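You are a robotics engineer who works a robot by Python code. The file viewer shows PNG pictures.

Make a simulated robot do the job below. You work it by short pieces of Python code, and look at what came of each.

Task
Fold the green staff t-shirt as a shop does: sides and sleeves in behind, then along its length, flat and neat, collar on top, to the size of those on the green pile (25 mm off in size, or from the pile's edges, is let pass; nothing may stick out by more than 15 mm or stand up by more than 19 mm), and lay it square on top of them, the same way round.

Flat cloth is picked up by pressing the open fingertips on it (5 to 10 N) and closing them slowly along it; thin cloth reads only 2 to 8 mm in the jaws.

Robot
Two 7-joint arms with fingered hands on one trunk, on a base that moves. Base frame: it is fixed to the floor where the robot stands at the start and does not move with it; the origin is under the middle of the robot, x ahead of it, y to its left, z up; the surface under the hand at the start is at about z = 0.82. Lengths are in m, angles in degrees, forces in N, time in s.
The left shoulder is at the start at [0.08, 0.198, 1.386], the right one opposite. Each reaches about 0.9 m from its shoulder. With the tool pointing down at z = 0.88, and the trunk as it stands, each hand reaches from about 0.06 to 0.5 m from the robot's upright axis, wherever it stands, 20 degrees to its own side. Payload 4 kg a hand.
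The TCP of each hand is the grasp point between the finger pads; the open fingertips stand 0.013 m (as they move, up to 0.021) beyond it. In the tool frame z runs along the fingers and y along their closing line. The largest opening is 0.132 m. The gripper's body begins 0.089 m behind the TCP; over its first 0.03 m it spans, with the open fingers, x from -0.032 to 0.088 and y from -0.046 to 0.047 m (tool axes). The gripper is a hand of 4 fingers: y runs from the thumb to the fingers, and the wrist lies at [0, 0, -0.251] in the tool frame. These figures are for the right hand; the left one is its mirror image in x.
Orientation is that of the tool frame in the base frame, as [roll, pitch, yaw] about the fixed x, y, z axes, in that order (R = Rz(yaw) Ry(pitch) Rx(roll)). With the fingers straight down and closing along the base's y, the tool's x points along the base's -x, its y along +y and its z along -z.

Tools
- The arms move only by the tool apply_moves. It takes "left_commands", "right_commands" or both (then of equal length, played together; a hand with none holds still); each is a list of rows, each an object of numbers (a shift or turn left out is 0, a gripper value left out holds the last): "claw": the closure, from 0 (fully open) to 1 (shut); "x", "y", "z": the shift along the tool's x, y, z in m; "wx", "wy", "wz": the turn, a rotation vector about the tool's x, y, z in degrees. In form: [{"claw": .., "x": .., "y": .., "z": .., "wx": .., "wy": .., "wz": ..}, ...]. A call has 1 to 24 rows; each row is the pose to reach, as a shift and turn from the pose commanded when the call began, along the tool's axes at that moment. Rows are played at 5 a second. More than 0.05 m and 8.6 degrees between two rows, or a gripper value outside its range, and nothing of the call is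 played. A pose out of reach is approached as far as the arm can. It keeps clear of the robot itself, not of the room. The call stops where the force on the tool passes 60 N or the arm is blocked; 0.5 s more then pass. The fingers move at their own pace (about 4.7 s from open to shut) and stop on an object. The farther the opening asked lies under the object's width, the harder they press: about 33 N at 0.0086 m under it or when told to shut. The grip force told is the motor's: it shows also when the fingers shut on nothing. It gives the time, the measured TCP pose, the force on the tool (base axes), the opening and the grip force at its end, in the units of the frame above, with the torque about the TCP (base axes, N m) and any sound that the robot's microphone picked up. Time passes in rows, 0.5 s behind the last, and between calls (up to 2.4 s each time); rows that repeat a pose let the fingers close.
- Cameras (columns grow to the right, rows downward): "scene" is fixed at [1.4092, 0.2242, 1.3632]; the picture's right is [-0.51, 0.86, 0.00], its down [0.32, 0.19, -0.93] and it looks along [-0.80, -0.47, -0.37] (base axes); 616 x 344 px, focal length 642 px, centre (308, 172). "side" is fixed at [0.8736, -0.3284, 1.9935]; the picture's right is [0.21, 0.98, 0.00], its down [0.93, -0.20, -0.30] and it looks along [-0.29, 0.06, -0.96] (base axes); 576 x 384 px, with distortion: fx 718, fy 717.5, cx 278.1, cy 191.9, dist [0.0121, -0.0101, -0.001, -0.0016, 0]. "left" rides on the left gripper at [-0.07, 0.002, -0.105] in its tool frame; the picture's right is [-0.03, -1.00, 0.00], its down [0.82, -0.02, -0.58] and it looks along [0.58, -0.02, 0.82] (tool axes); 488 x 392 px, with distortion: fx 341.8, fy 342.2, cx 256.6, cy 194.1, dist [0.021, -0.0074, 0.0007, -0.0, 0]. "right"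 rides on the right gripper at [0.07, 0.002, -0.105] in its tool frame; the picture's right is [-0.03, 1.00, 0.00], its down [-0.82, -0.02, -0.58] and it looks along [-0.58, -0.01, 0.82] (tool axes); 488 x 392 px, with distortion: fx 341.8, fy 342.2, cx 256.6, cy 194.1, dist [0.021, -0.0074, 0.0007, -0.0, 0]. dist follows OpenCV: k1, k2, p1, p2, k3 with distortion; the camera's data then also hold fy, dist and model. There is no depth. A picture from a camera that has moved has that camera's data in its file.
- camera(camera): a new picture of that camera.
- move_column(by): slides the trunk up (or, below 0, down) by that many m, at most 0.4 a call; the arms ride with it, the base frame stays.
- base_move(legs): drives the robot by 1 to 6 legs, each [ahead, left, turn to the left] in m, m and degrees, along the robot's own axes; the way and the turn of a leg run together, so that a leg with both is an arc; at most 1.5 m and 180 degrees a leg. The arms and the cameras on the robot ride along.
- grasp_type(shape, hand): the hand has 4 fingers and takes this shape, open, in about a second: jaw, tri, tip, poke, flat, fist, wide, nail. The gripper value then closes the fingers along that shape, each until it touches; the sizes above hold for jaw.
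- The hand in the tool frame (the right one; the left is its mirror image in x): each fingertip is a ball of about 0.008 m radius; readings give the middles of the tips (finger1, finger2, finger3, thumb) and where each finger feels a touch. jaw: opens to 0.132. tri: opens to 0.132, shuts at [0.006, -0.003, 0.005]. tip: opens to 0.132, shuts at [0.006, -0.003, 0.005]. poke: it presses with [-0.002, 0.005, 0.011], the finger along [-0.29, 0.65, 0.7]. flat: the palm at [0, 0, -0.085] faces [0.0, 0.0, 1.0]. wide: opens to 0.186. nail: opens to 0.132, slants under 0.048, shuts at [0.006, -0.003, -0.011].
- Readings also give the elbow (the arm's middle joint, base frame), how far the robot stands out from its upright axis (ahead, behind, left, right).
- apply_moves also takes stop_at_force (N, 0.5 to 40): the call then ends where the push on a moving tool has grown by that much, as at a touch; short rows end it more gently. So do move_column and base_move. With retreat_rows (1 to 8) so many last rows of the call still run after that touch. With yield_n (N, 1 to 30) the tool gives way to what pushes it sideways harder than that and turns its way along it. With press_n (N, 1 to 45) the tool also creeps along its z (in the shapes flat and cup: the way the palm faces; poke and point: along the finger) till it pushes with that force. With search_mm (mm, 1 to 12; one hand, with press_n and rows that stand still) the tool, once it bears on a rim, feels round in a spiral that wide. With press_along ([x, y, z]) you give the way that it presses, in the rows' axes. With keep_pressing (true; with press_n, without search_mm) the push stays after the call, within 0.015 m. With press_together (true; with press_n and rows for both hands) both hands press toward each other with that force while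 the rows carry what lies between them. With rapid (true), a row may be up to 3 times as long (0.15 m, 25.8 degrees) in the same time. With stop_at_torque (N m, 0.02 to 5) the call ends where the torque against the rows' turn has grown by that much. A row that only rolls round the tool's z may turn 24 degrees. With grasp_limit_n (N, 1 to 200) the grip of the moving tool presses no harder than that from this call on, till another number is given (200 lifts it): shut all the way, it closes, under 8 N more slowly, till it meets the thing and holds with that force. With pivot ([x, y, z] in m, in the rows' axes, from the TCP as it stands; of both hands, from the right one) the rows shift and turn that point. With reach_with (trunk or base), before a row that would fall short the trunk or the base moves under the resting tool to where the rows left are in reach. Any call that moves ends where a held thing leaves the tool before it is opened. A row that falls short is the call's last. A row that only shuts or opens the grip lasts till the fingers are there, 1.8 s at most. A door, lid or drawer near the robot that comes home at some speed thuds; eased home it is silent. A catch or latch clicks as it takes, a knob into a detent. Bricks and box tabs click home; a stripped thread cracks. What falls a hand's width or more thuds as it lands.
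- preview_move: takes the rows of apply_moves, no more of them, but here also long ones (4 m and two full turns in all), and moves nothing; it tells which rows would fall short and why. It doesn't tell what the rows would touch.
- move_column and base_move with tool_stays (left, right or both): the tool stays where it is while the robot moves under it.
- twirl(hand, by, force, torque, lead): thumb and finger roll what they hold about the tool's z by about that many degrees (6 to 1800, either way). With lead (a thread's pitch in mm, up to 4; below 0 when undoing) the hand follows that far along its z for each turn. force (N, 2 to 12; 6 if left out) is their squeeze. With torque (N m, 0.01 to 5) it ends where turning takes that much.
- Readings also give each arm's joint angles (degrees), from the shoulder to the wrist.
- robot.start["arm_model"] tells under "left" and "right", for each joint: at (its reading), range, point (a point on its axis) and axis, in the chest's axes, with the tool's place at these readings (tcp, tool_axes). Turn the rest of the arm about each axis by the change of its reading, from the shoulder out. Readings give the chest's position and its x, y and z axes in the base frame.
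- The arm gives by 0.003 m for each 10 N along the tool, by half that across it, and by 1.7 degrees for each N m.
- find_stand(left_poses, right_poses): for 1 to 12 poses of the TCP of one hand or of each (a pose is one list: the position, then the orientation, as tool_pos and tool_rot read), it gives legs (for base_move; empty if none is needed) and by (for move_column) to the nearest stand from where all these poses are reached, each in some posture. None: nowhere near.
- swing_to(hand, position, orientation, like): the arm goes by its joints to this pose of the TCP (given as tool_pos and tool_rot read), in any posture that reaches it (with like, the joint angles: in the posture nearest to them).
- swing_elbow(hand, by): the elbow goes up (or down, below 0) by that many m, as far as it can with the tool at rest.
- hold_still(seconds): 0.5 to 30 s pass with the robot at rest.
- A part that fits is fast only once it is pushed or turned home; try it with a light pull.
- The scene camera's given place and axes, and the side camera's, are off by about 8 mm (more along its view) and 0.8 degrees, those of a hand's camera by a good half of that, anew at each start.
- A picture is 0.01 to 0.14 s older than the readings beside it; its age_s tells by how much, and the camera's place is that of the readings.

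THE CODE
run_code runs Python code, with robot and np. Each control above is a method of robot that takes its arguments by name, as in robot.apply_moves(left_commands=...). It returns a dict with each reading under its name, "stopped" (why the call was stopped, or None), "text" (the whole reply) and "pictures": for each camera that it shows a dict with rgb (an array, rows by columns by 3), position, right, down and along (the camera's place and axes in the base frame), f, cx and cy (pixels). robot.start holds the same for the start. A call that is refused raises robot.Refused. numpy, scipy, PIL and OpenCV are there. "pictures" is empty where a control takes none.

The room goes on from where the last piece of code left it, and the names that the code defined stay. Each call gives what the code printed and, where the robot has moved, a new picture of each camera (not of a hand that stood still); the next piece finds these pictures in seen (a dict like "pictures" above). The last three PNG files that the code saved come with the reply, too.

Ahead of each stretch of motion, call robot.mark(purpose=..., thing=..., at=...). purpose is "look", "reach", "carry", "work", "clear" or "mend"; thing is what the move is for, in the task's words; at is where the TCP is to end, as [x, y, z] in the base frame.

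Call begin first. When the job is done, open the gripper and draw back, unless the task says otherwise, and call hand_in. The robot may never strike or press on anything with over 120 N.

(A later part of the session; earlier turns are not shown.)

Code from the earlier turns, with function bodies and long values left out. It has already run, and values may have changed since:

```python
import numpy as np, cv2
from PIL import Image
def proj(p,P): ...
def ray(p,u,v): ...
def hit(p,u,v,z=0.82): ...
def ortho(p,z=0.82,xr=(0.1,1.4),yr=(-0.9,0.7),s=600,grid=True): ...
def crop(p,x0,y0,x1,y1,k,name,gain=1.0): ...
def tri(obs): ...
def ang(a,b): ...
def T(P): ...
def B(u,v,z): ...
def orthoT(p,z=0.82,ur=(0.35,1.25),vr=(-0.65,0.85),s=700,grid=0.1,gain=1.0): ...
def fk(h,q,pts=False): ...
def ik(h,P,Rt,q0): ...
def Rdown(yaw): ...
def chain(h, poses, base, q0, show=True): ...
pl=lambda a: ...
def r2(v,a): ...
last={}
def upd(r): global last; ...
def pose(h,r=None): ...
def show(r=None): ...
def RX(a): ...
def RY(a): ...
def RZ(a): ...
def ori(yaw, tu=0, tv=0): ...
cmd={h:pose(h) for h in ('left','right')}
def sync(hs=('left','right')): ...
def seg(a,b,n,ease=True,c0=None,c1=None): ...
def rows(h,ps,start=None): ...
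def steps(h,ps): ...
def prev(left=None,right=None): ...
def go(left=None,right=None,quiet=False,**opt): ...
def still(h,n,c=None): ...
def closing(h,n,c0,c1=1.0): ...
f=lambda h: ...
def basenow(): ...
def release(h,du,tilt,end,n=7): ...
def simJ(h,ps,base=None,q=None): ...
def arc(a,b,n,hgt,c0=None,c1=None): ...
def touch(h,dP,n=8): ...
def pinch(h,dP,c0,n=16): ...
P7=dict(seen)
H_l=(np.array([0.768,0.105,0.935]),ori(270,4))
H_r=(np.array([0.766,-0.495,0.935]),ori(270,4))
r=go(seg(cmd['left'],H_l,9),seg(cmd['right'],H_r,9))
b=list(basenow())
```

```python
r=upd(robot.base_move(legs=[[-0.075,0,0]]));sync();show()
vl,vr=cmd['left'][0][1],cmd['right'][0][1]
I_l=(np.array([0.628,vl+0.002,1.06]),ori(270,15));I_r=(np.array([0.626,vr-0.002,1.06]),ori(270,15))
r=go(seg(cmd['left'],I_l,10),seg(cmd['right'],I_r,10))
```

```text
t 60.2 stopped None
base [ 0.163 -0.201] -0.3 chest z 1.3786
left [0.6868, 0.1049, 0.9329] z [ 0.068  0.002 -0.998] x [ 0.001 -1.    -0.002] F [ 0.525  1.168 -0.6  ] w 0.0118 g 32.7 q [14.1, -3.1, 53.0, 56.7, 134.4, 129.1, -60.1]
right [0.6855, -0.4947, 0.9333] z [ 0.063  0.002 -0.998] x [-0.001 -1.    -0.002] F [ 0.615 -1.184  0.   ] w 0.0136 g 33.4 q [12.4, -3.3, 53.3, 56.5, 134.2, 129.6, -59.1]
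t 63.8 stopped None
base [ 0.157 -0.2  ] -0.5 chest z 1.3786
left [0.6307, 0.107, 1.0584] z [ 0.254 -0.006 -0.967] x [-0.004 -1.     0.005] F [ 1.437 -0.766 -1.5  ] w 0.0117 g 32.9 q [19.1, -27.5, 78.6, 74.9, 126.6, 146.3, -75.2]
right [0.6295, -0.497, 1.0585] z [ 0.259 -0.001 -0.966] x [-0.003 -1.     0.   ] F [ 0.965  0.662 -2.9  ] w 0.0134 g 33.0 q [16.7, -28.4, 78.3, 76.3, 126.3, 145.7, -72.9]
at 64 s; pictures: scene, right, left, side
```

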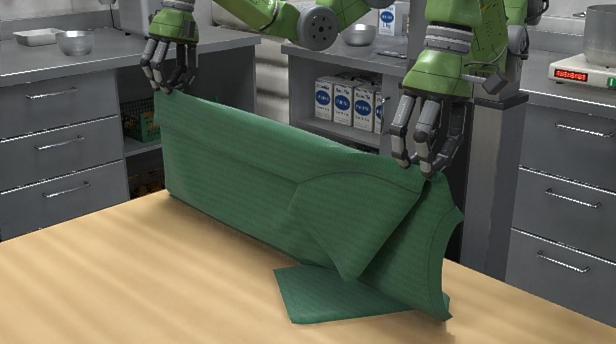

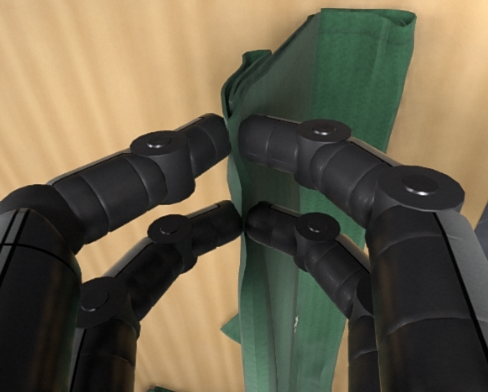

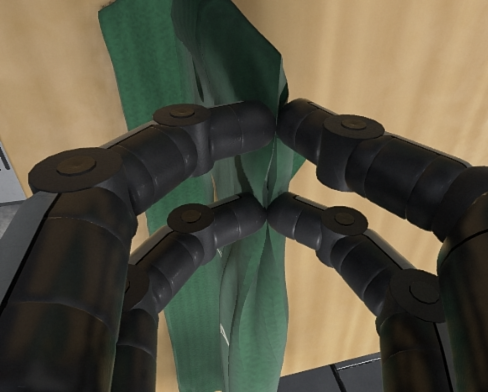

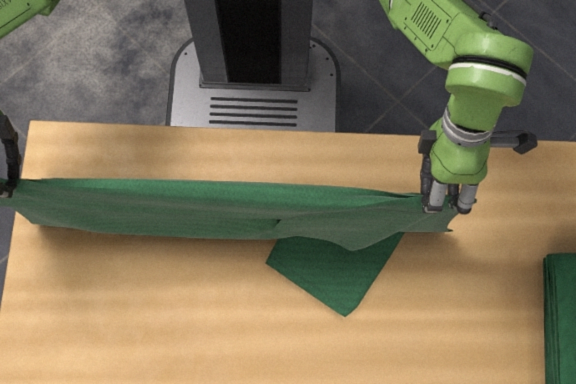

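```python
P8=dict(seen)
print('tip2',T(tri([(P8['scene'],347,282),(P8['side'],355,251)])))
print('tip1',T(tri([(P8['scene'],292,323),(P8['side'],346,316)])),T(hit(P8['side'],346,316,0.823)))
print('cuff low2',T(tri([(P8['scene'],288,212),(P8['side'],276,230)])))
print('near fold hem',T(hit(P8['right'],415,13,0.828)),T(hit(P8['right'],350,320,0.828)),'touchdown',T(hit(P8['right'],320,10,0.828)))
print('near fold sh',T(hit(P8['left'],100,10,0.828)),T(hit(P8['left'],175,390,0.828)))
crop(P8['scene'],130,60,490,344,3,'a.png',1.4);crop(P8['side'],0,140,500,330,2,'b.png',1.4)
print(last['text'])
```

```text
tip2 [0.67  0.015 0.847]
tip1 [0.773 0.003 0.818] [0.773 0.004 0.823]
cuff low2 [ 0.661 -0.117  0.918]
near fold hem [ 0.559 -0.523  0.828] [ 0.558 -0.118  0.828] touchdown [ 0.634 -0.525  0.828]
near fold sh [0.561 0.133 0.828] [ 0.549 -0.494  0.828]
t: 63.8
left_tool_pos: [0.6374, -0.0538, 1.0584]
left_tool_rot: [-165.3, -0.3, -104.7]
left_contact_force: [1.2, -1.1, -1.5]
left_moment: [-0.09, 0.27, -0.05]
left_gripper_width: 0.0117
left_grip_force: 32.9
left_shape: jaw
left_fingertips: [[-0.018, 0.0049, 0.0011], [0.0173, 0.0075, 0.0018], [0.0173, -0.0089, 0.0028], [-0.0187, -0.0099, 0.0026]]
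left_joint angles: [19.1, -27.5, 78.6, 74.9, 126.6, 146.3, -75.2]
left_elbow: [0.307, -0.057, 1.152]
right_tool_pos: [0.4856, -0.6384, 1.0585]
right_tool_rot: [-165.0, 0.0, -104.6]
right_contact_force: [1.1, 0.4, -2.9]
right_moment: [0.18, 0.07, 0.05]
right_gripper_width: 0.0134
right_grip_force: 33.0
right_shape: jaw
right_fingertips: [[0.0179, 0.005, 0.0004], [-0.0173, 0.0078, 0.0024], [-0.0184, -0.008, 0.0021], [0.0174, -0.0106, 0.0031]]
right_joint angles: [16.7, -28.4, 78.3, 76.3, 126.3, 145.7, -72.9]
right_elbow: [0.193, -0.482, 1.151]
left joints allow a turn about the tool's z of: [100.0, -260.0]
right joints allow a turn about the tool's z of: [260.0, -100.0]
trunk travel left (down, up): [-0.788, 0.052]
robot x, y, heading: [0.1023, -0.2326, -14.9]
stands out: [0.52, 0.28, 0.4, 0.39]
chest position: [0.1059, -0.2335, 1.3786]
chest axes: [[0.9672, -0.254, -0.0015], [0.254, 0.9672, 0.0], [0.0014, -0.0004, 1.0]]
stops so far: 2
at 64 s; pictures: a.png, b.png
```

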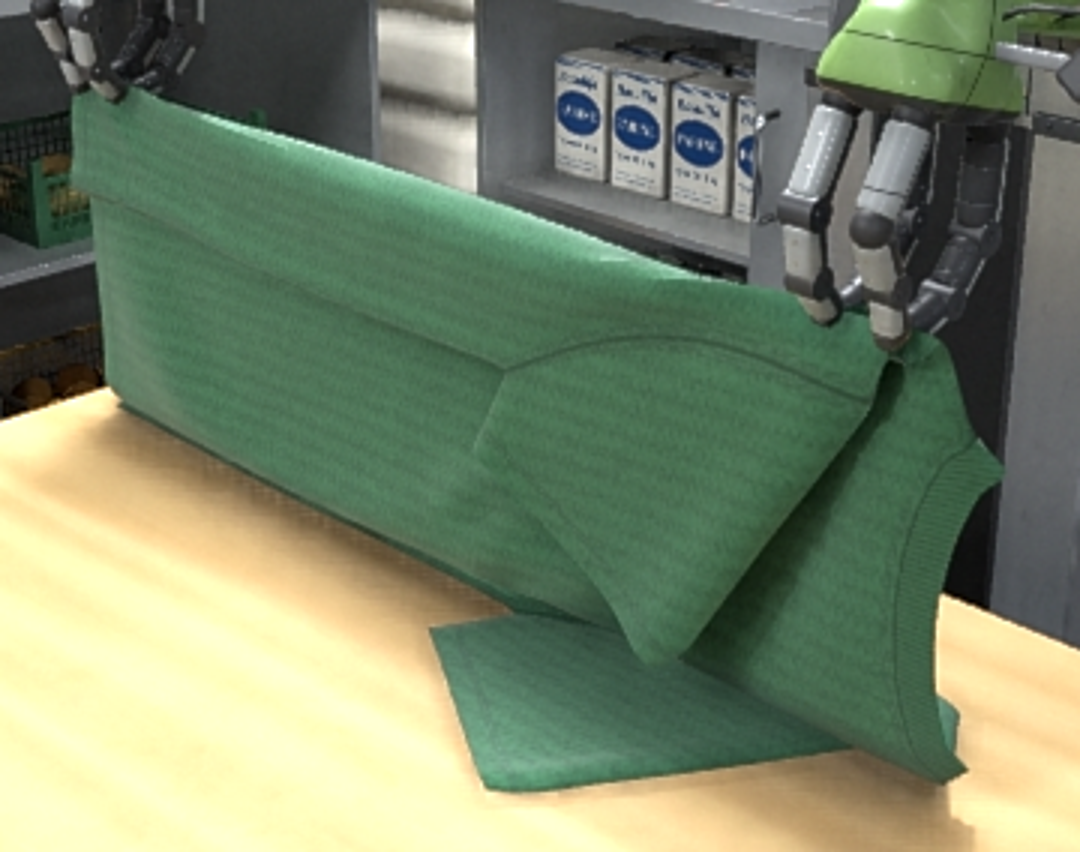

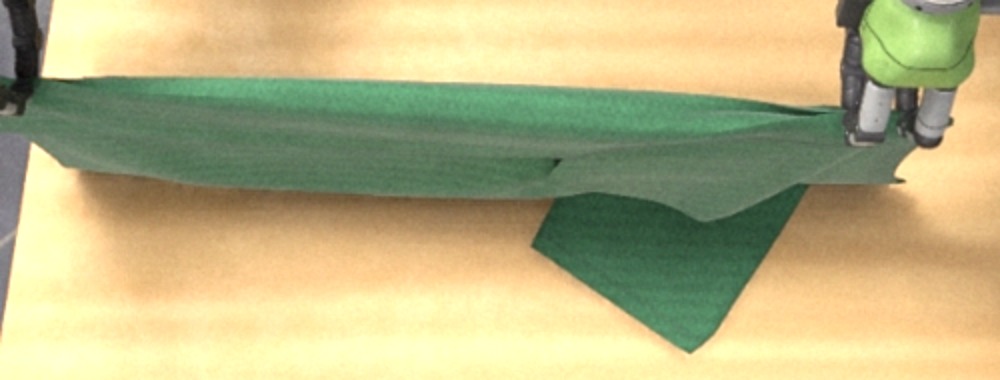

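```python
robot.mark(purpose='work',thing='green staff t-shirt, far side fold',at=B(0.835,0.105,0.842).tolist())
r=upd(robot.move_column(by=-0.027));show()
r=upd(robot.base_move(legs=[[0.045,0,0]]));sync();show()
```

```text
t 65.6 stopped None
base [ 0.157 -0.2  ] -0.5 chest z 1.3525
left [0.6309, 0.1075, 1.0324] z [ 0.254 -0.004 -0.967] x [-0.004 -1.     0.003] F [-0.091 -0.85   1.1  ] w 0.0117 g 33.0 q [19.2, -27.3, 78.3, 75.1, 126.3, 146.6, -75.5]
right [0.6296, -0.4965, 1.0315] z [ 0.259 -0.002 -0.966] x [-0.003 -1.     0.002] F [ 0.443 -0.918 -1.1  ] w 0.0134 g 33.0 q [16.6, -28.1, 77.6, 76.9, 126.0, 146.0, -73.0]
t 67.7 stopped None
base [ 0.205 -0.202] -0.5 chest z 1.3525
left [0.6797, 0.1071, 1.0301] z [ 0.25  -0.004 -0.968] x [-0.004 -1.     0.003] F [-0.753  0.116 -1.1  ] w 0.0117 g 33.0 q [19.1, -27.3, 78.1, 75.2, 126.4, 146.5, -75.4]
right [0.6786, -0.4965, 1.0297] z [ 0.255 -0.002 -0.967] x [-0.003 -1.     0.002] F [ 0.678  0.175 -0.2  ] w 0.0134 g 33.2 q [16.6, -28.0, 77.6, 76.8, 126.0, 146.0, -73.0]
at 68 s; pictures: scene, right, left, side
```

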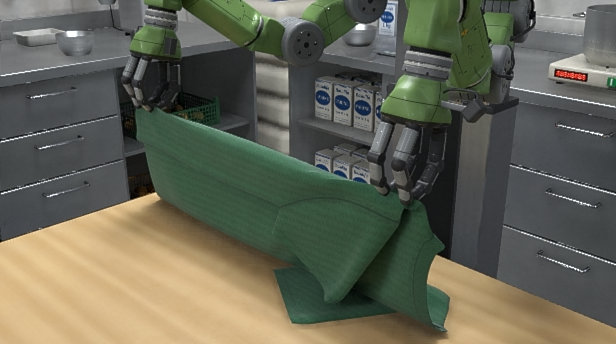

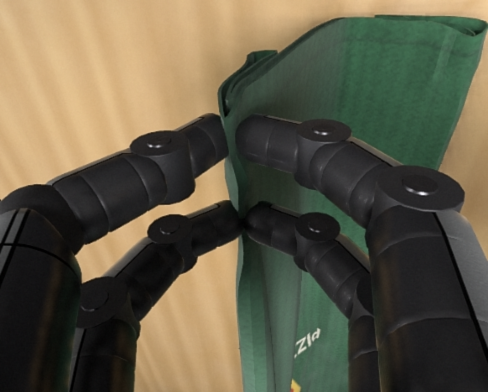

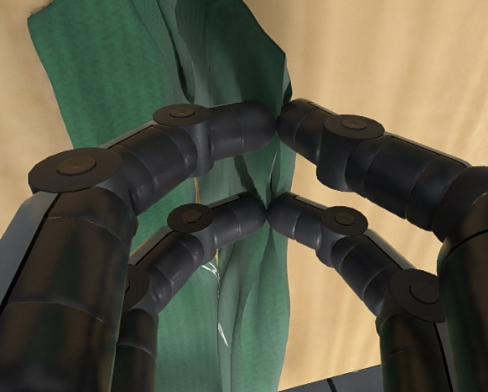

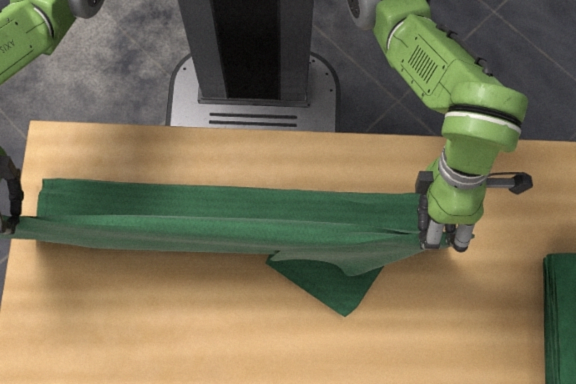

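```python
P9=dict(seen)
crop(P9['scene'],250,170,470,344,5,'a.png',1.5);crop(P9['side'],250,200,470,330,5,'b.png',1.5)
print('tip2',T(tri([(P9['scene'],329,303),(P9['side'],350,276)])))
```

```text
tip2 [0.706 0.01  0.823]
at 68 s; pictures: a.png, b.png
```

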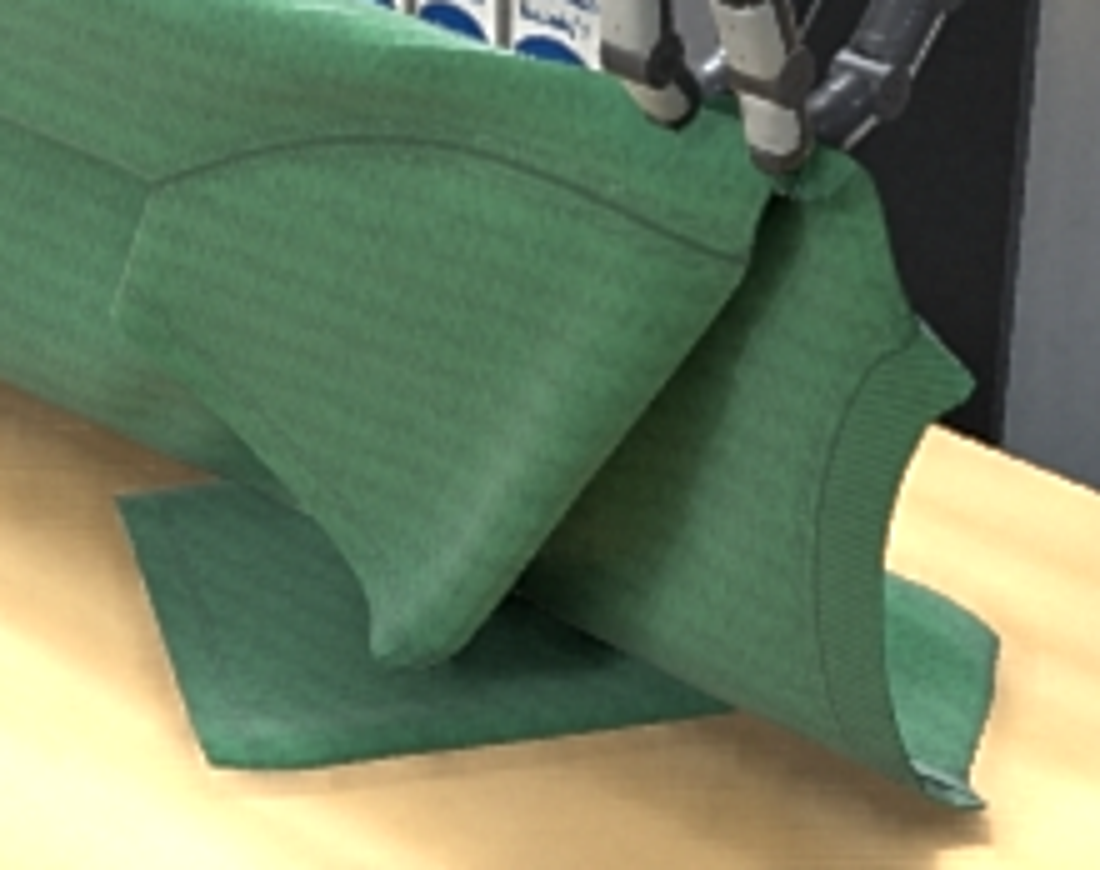

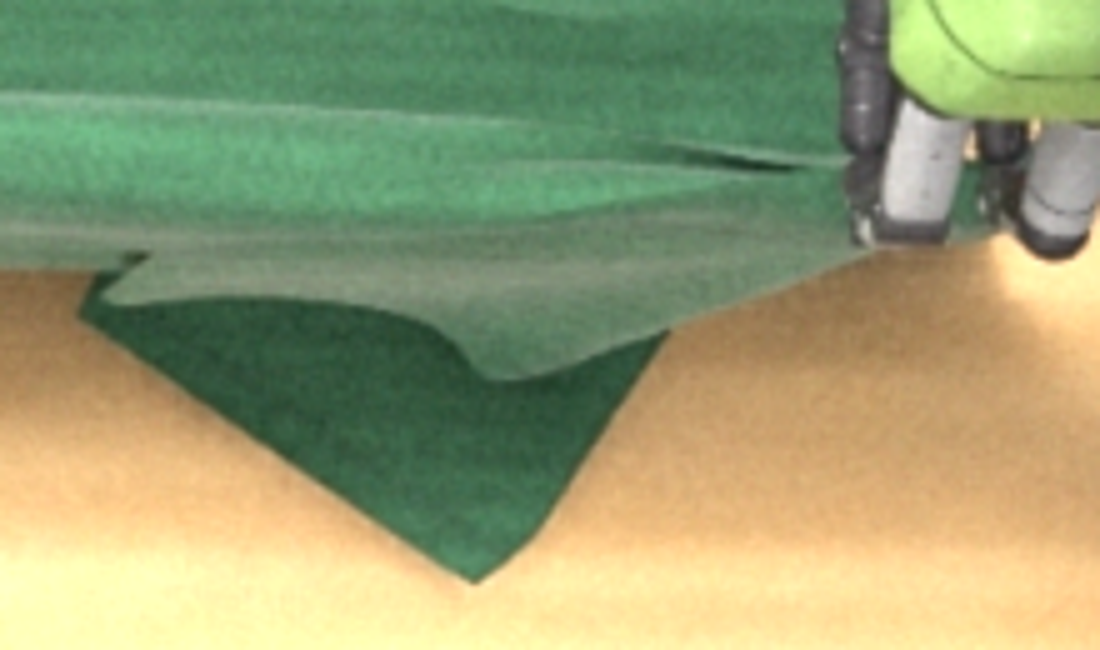

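```python
robot.mark(purpose='mend',thing='green staff t-shirt, far sleeve',at=B(0.53,0.107,1.10).tolist())
r=upd(robot.base_move(legs=[[-0.15,0,0]]));show()
r=upd(robot.move_column(by=0.072));sync();show()
```

```text
t 71.5 stopped None
base [ 0.058 -0.198] -0.1 chest z 1.3526
left [0.5273, 0.1094, 1.0317] z [ 0.254 -0.004 -0.967] x [-0.001 -1.     0.003] F [ 0.078 -0.703  0.6  ] w 0.0117 g 33.0 q [19.0, -27.0, 77.9, 75.1, 126.5, 146.3, -75.2]
right [0.5284, -0.4941, 1.0313] z [ 0.261 -0.001 -0.965] x [ 0.001 -1.     0.002] F [ 1.09   0.178 -1.   ] w 0.0134 g 33.1 q [16.5, -27.8, 77.4, 76.7, 126.1, 145.8, -72.8]
t 73.5 stopped None
base [ 0.058 -0.198] -0.1 chest z 1.4226
left [0.5281, 0.1091, 1.1027] z [ 0.252 -0.004 -0.968] x [-0.001 -1.     0.003] F [-0.484 -0.125 -2.6  ] w 0.0117 g 33.4 q [19.0, -27.8, 79.3, 74.3, 126.9, 145.9, -74.8]
right [0.5296, -0.494, 1.1027] z [ 0.259 -0.001 -0.966] x [ 0.001 -1.     0.002] F [ 1.212  0.106 -1.3  ] w 0.0134 g 33.0 q [16.5, -28.1, 78.2, 76.2, 126.1, 145.9, -72.9]
at 74 s; pictures: scene, right, left, side
```

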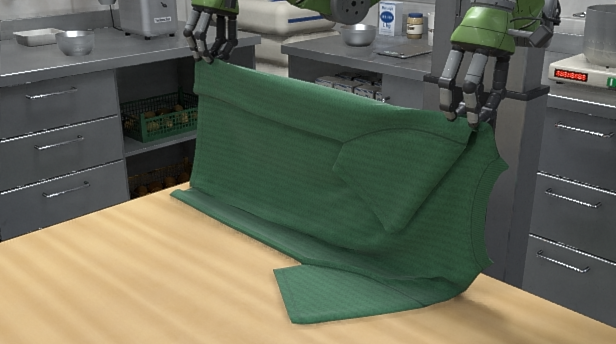

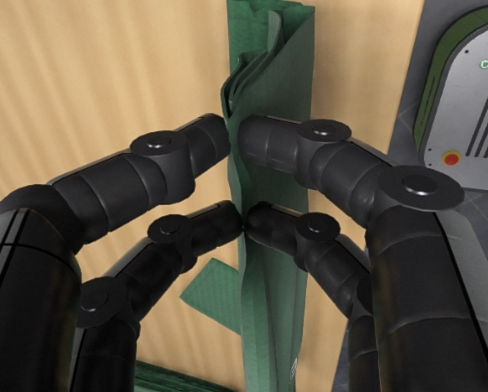

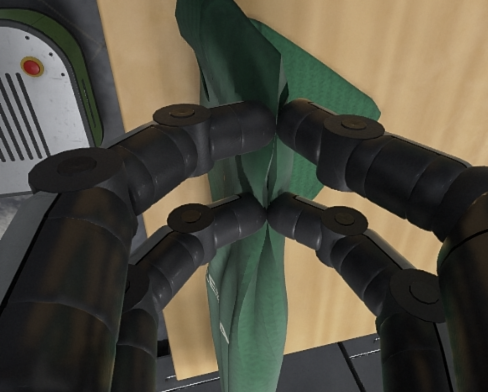

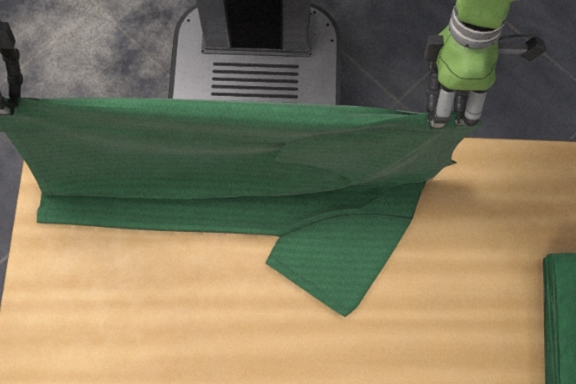

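```python
P10=dict(seen)
crop(P10['scene'],160,100,510,344,3,'a.png',1.5);crop(P10['side'],0,80,480,330,2,'b.png',1.5);crop(P10['right'],200,0,350,130,6,'c.png',1.5)
print('tip2',T(tri([(P10['scene'],391,237),(P10['side'],352,182)])))
print([T(hit(P10['side'],a,b,0.83)) for a,b in ((43,195),(150,199),(280,195),(360,184),(38,222),(279,236))])
```

```text
tip2 [0.56  0.008 0.879]
[array([ 0.591, -0.511,  0.83 ]), array([ 0.59 , -0.331,  0.83 ]), array([ 0.574, -0.112,  0.83 ]), array([0.549, 0.024, 0.83 ]), array([ 0.638, -0.513,  0.83 ]), array([ 0.646, -0.11 ,  0.83 ])]
at 74 s; pictures: a.png, b.png, c.png
```

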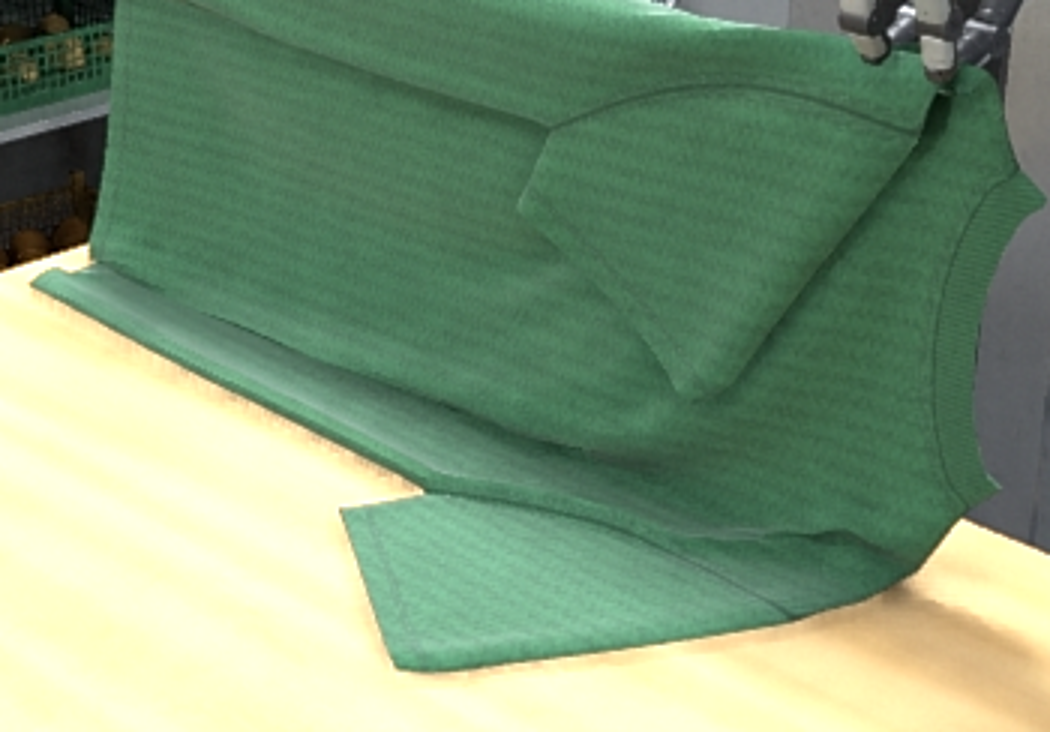

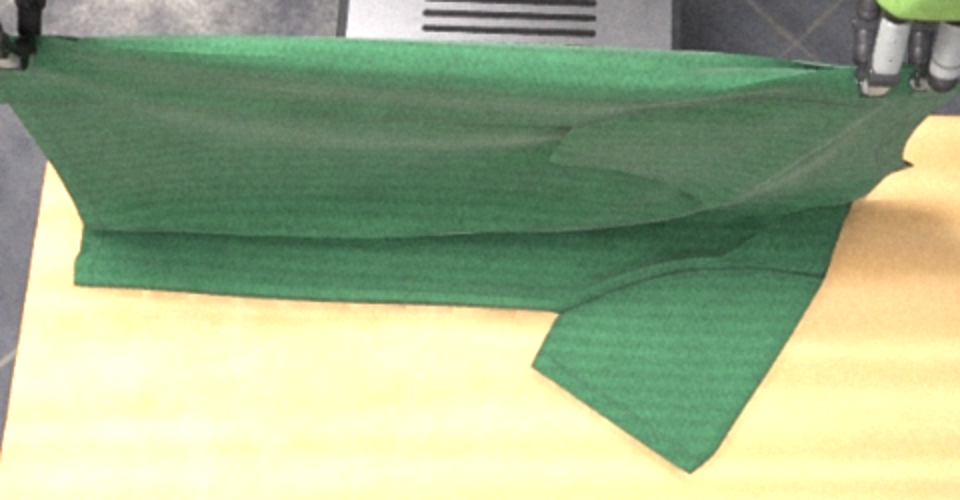

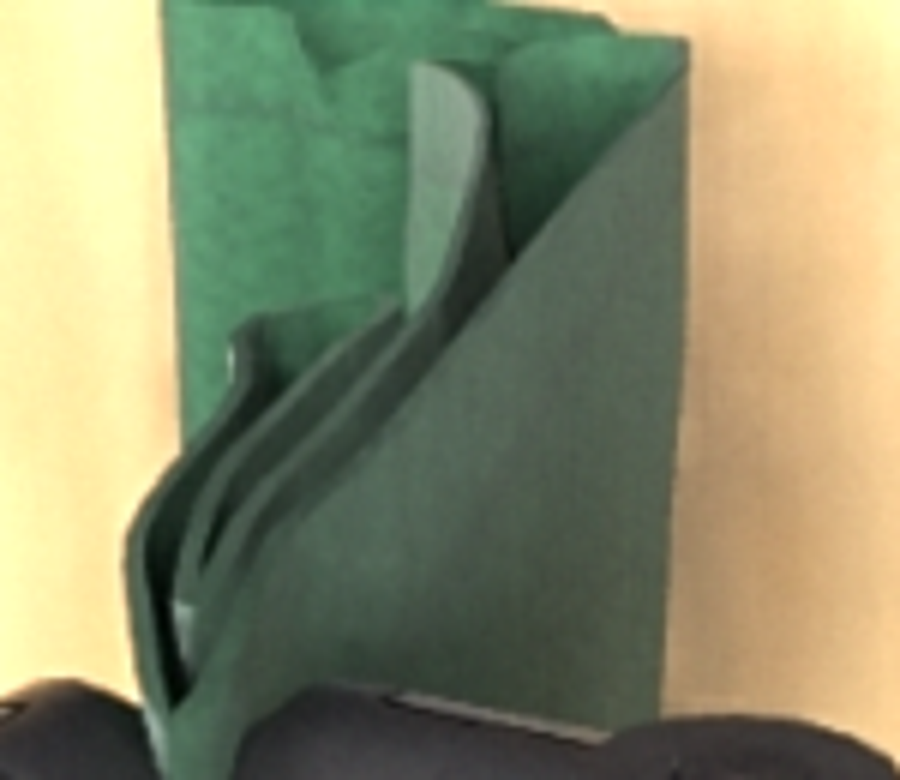

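```python
J_l=(np.array([0.495,0.109,1.028]),ori(270,10));J_r=(np.array([0.495,-0.495,1.028]),ori(270,10))
pl_=seg(cmd['left'],J_l,7);pr_=seg(cmd['right'],J_r,7)
o=simJ('left',pl_);print(np.round(o[-1]))
robot.mark(purpose='work',thing='green staff t-shirt, far side fold',at=B(0.835,0.108,0.842).tolist())
if o[:,1].min()>-38: r=go(pl_,pr_)
```

```text
[ 19. -31.  69.  79. 131. 137. -70.   0.]
t 76.5 stopped None
base [ 0.058 -0.198] -0.1 chest z 1.4225
left [0.4954, 0.1086, 1.0279] z [ 0.175  0.002 -0.985] x [-0.001 -1.    -0.002] F [ 1.796 -0.157  0.4  ] w 0.0117 g 33.3 q [19.5, -31.3, 68.9, 79.7, 131.3, 137.5, -70.2]
right [0.4944, -0.4952, 1.0281] z [ 0.174  0.004 -0.985] x [ 0.001 -1.    -0.003] F [0.434 0.318 2.   ] w 0.0134 g 32.9 q [17.6, -31.7, 68.4, 81.0, 130.6, 138.4, -69.2]
at 77 s; pictures: scene, right, left, side
```

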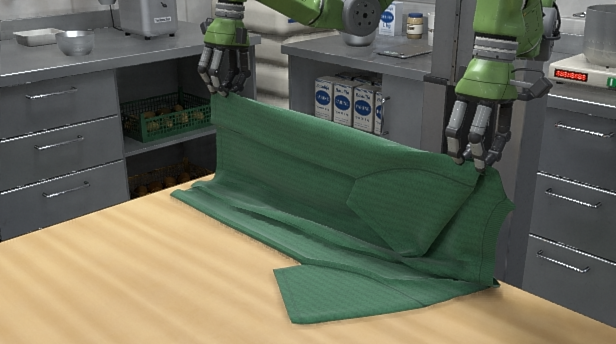

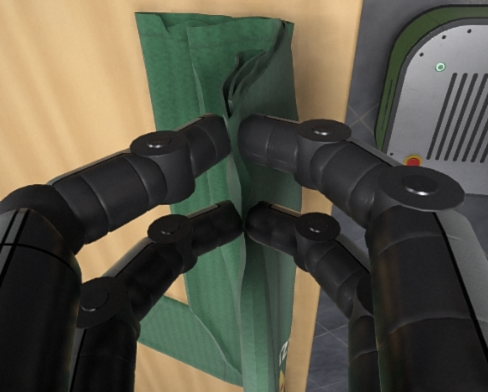

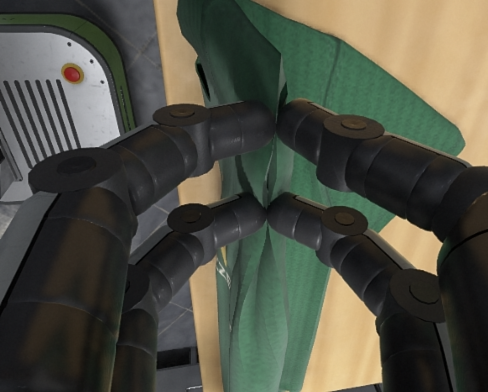

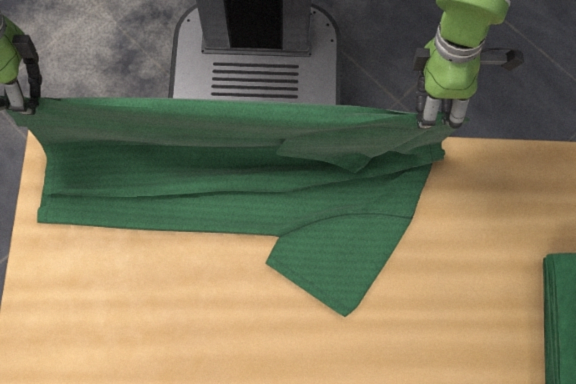

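```python
P11=dict(seen)
crop(P11['scene'],320,150,520,330,5,'a.png',1.5);crop(P11['side'],250,90,470,250,5,'b.png',1.5)
print('tip2',T(tri([(P11['scene'],410,258),(P11['side'],356,173)])),T(tri([(P11['scene'],402,257),(P11['side'],356,173)])))
```

```text
tip2 [0.526 0.021 0.831] [0.532 0.016 0.836]
at 77 s; pictures: a.png, b.png
```

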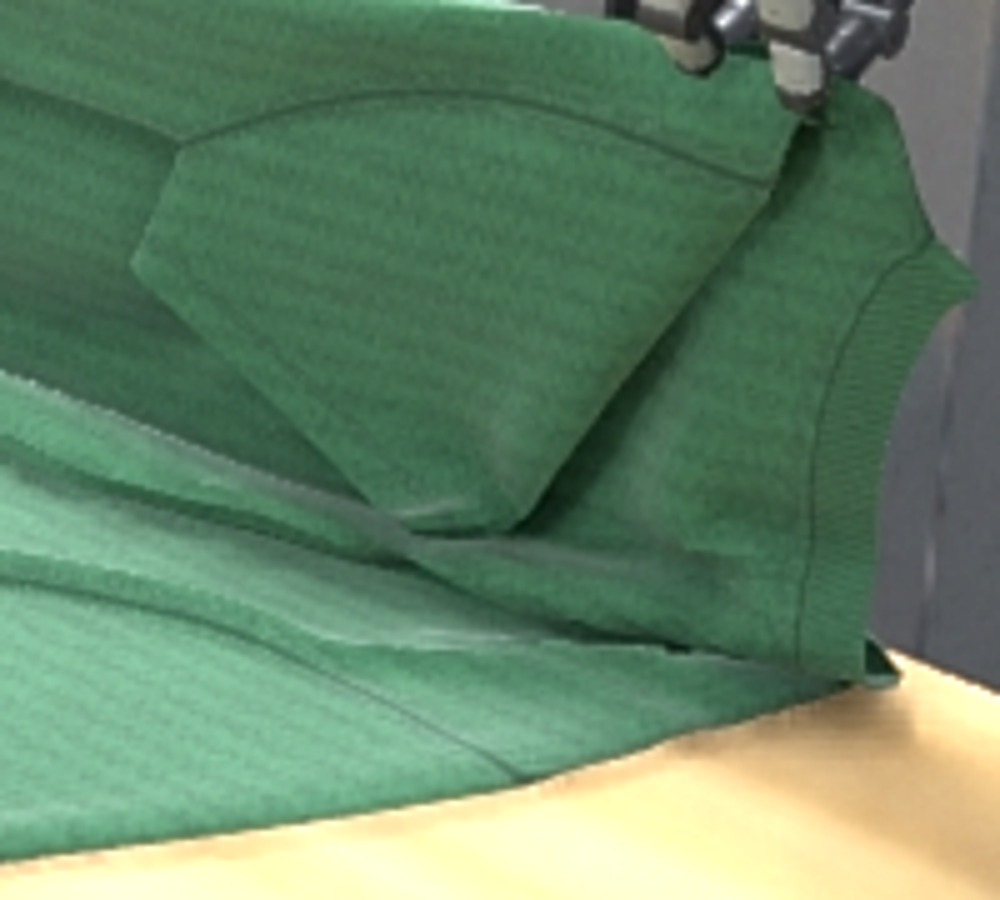

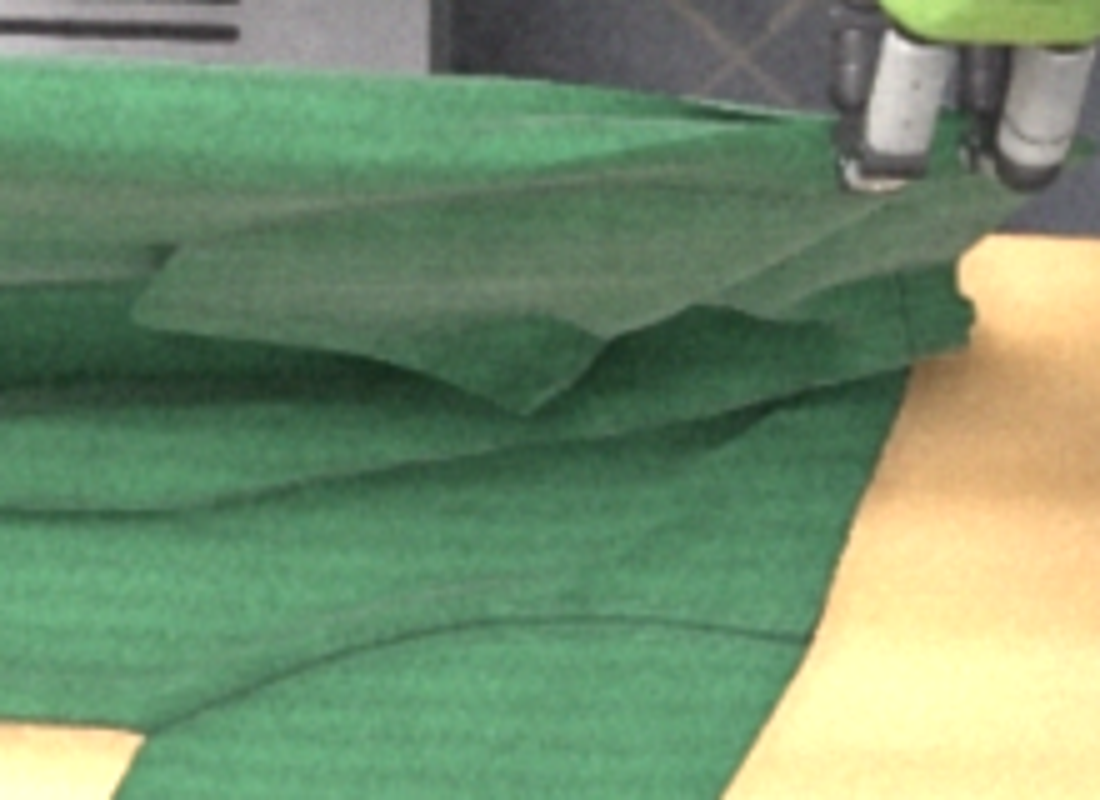

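```python
r=upd(robot.base_move(legs=[[0.18,0,0]]));sync();show()
P12=dict(seen)
crop(P12['scene'],130,100,490,344,3,'a.png',1.5);crop(P12['side'],0,140,500,330,2,'b.png',1.5)
```

```text
t 83.1 stopped None
base [ 0.234 -0.2  ] 0.1 chest z 1.4225
left [0.6746, 0.1086, 1.0276] z [ 0.175  0.002 -0.985] x [-0.001 -1.    -0.002] F [ 0.584 -0.263 -0.8  ] w 0.0117 g 32.8 q [19.5, -31.4, 69.0, 79.8, 131.3, 137.5, -70.3]
right [0.6737, -0.495, 1.0277] z [ 0.172  0.004 -0.985] x [ 0.001 -1.    -0.003] F [-0.869 -0.637  0.4  ] w 0.0134 g 33.4 q [17.6, -31.8, 68.5, 81.0, 130.6, 138.5, -69.2]
at 84 s; pictures: scene, right, left, side, a.png, b.png
```

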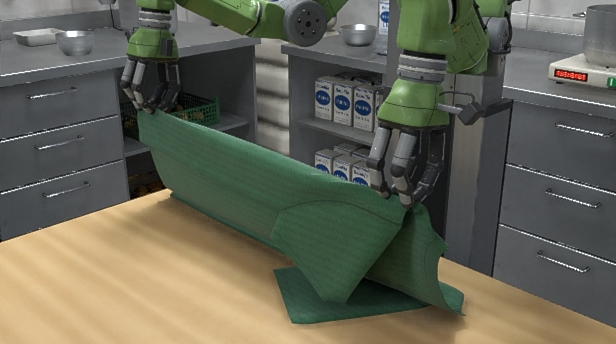

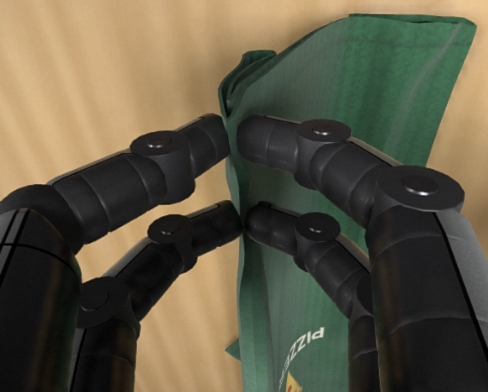

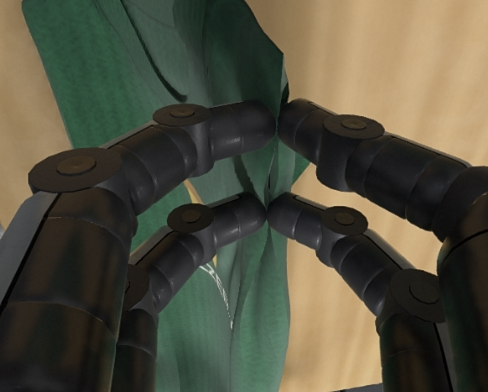

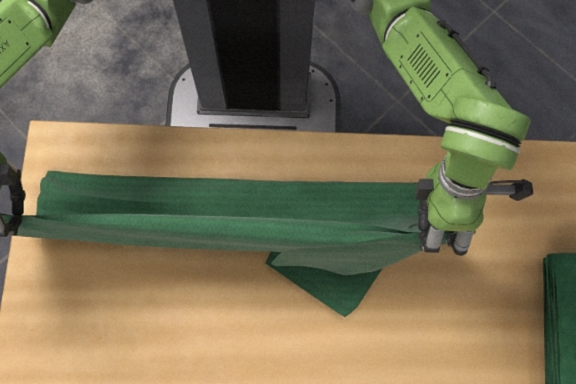

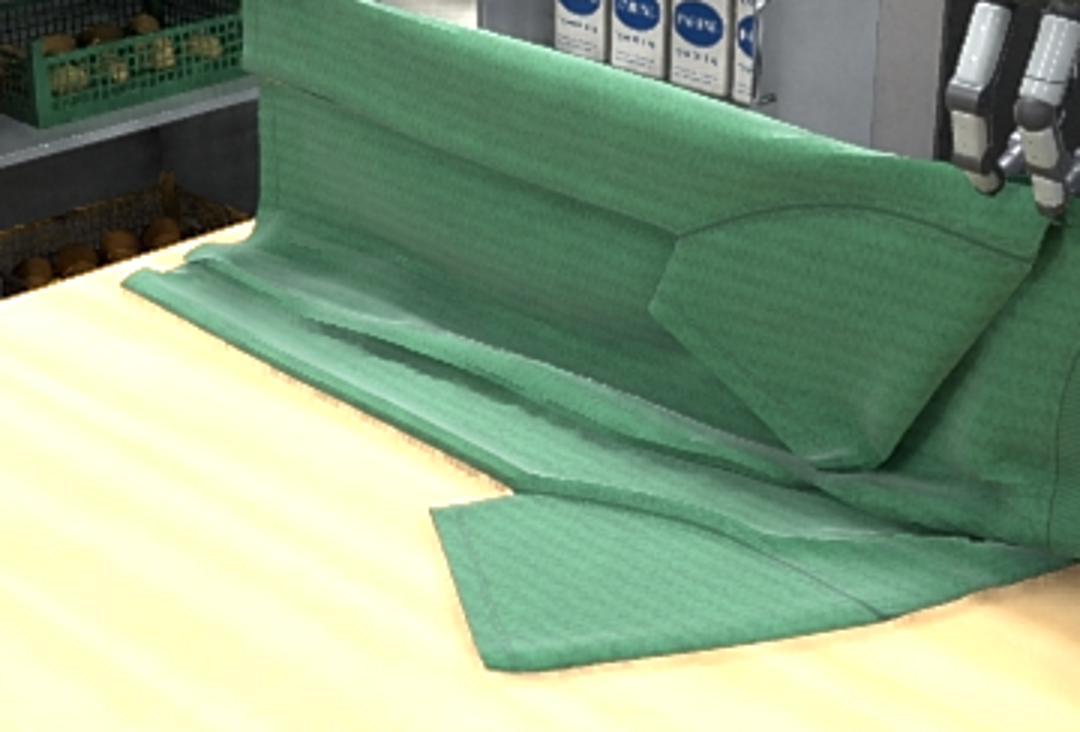

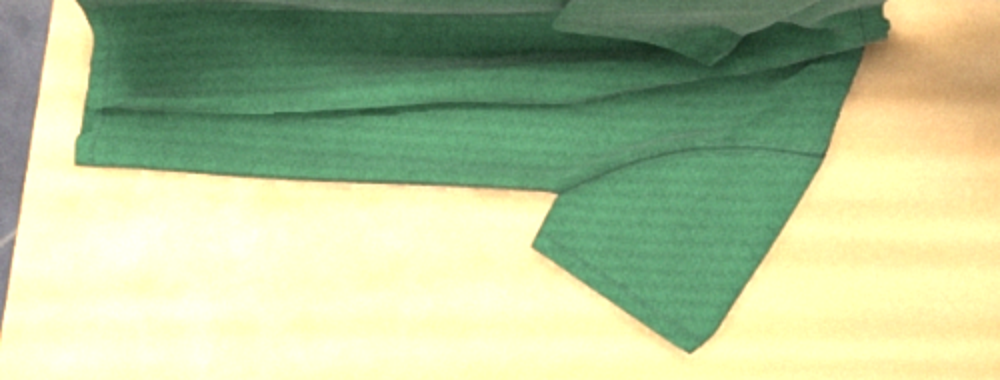

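```python
P12=dict(seen)
crop(P12['scene'],250,170,470,344,5,'a.png',1.5);crop(P12['side'],250,200,470,330,5,'b.png',1.5)
print([T(hit(P12['side'],a,b,0.828)) for a,b in ((48,171),(150,176),(280,181),(400,183),(350,275))])
print(T(hit(P12['left'],20,5,0.828)),T(hit(P12['left'],75,145,0.828)),T(hit(P12['right'],476,25,0.828)))
```

```text
[array([ 0.547, -0.51 ,  0.828]), array([ 0.549, -0.335,  0.828]), array([ 0.549, -0.113,  0.828]), array([0.544, 0.092, 0.828]), array([0.706, 0.009, 0.828])]
[0.538 0.141 0.828] [0.545 0.03  0.828] [ 0.543 -0.516  0.828]
at 84 s; pictures: a.png, b.png
```

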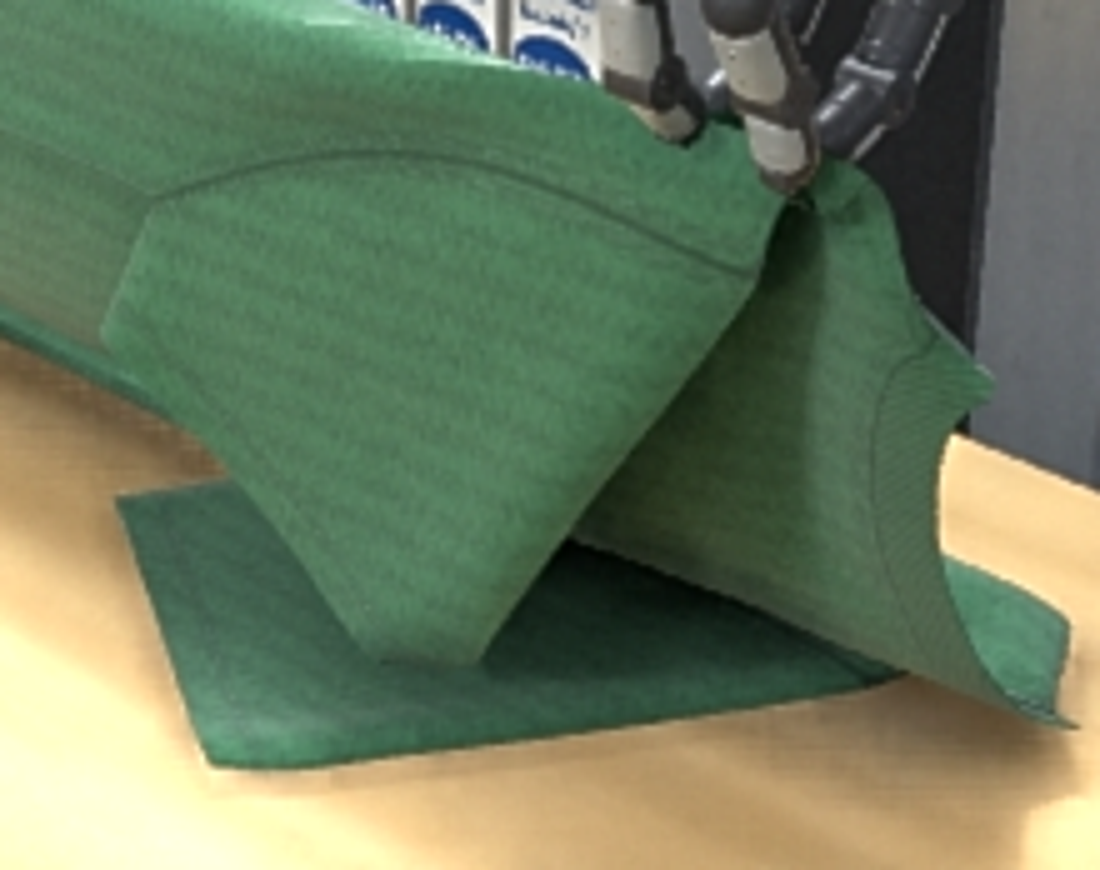

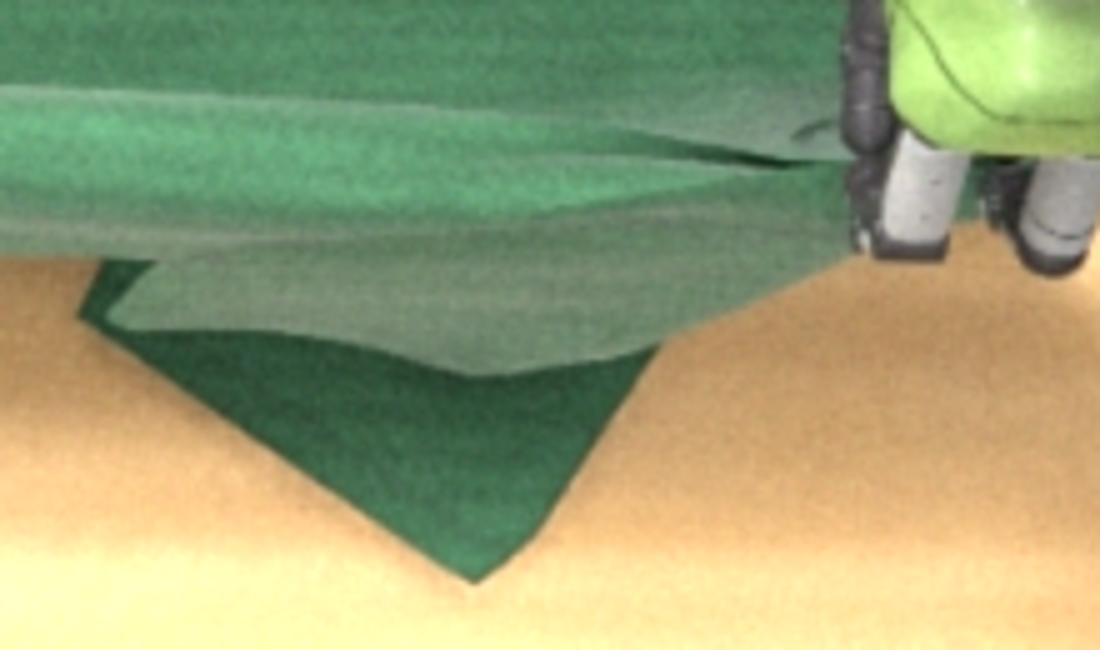

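```python
K_l=(np.array([0.822,0.108,0.850]),ori(270,0));K_r=(np.array([0.820,-0.496,0.850]),ori(270,0))
def bez(a,m,b,n):
    ps=seg(a,b,n);out=[]
    for i,p in enumerate(ps):
        s=(i+1)/n;s=0.5*s+0.5*(3*s*s-2*s**3)
        out.append(((1-s)**2*np.array(a[0])+2*s*(1-s)*np.array(m)+s*s*np.array(b[0]),p[1],p[2]))
    return out
pl_=bez(cmd['left'],[0.715,0.108,0.935],K_l,18);pr_=bez(cmd['right'],[0.714,-0.496,0.935],K_r,18)
r=go(pl_,pr_)
```

```text
t 89.2 stopped None
base [ 0.234 -0.2  ] 0.1 chest z 1.4225
left [0.8217, 0.1078, 0.85] z [ 0.     0.003 -1.   ] x [-0.001 -1.    -0.003] F [-1.48   0.135  0.4  ] w 0.0117 g 32.9 q [12.3, 24.9, 21.3, 36.1, 149.7, 98.6, -42.5]
right [0.8198, -0.4959, 0.8505] z [ 0.002 -0.    -1.   ] x [-0.003 -1.    -0.   ] F [ 0.022  0.315 -0.2  ] w 0.0134 g 32.3 q [11.1, 23.5, 21.9, 37.7, 149.4, 99.7, -41.7]
at 90 s; pictures: scene, right, left, side
```

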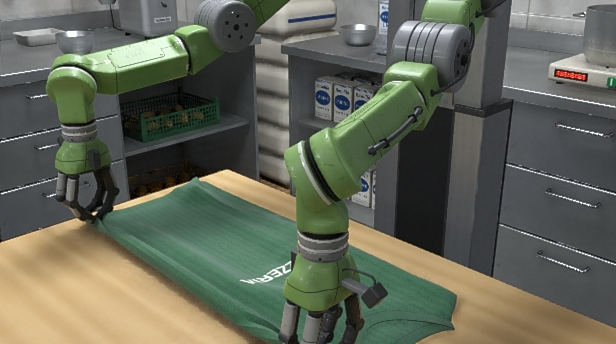

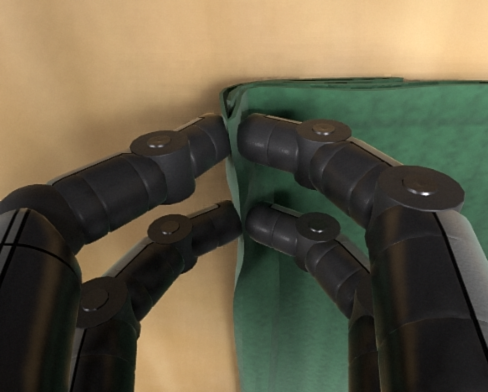

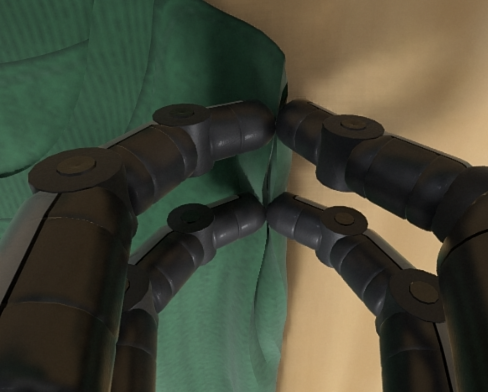

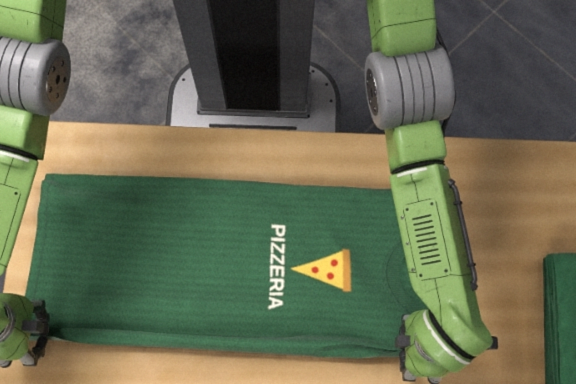

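```python
P13=dict(seen)
Image.fromarray(orthoT(P13['side'],z=0.828,ur=(0.45,0.9),vr=(-0.6,0.25),s=1400,grid=0.05,gain=1.3)).save('a.png')
crop(P13['scene'],60,150,470,344,3,'b.png',1.5)
```

```text
at 90 s; pictures: a.png, b.png
```

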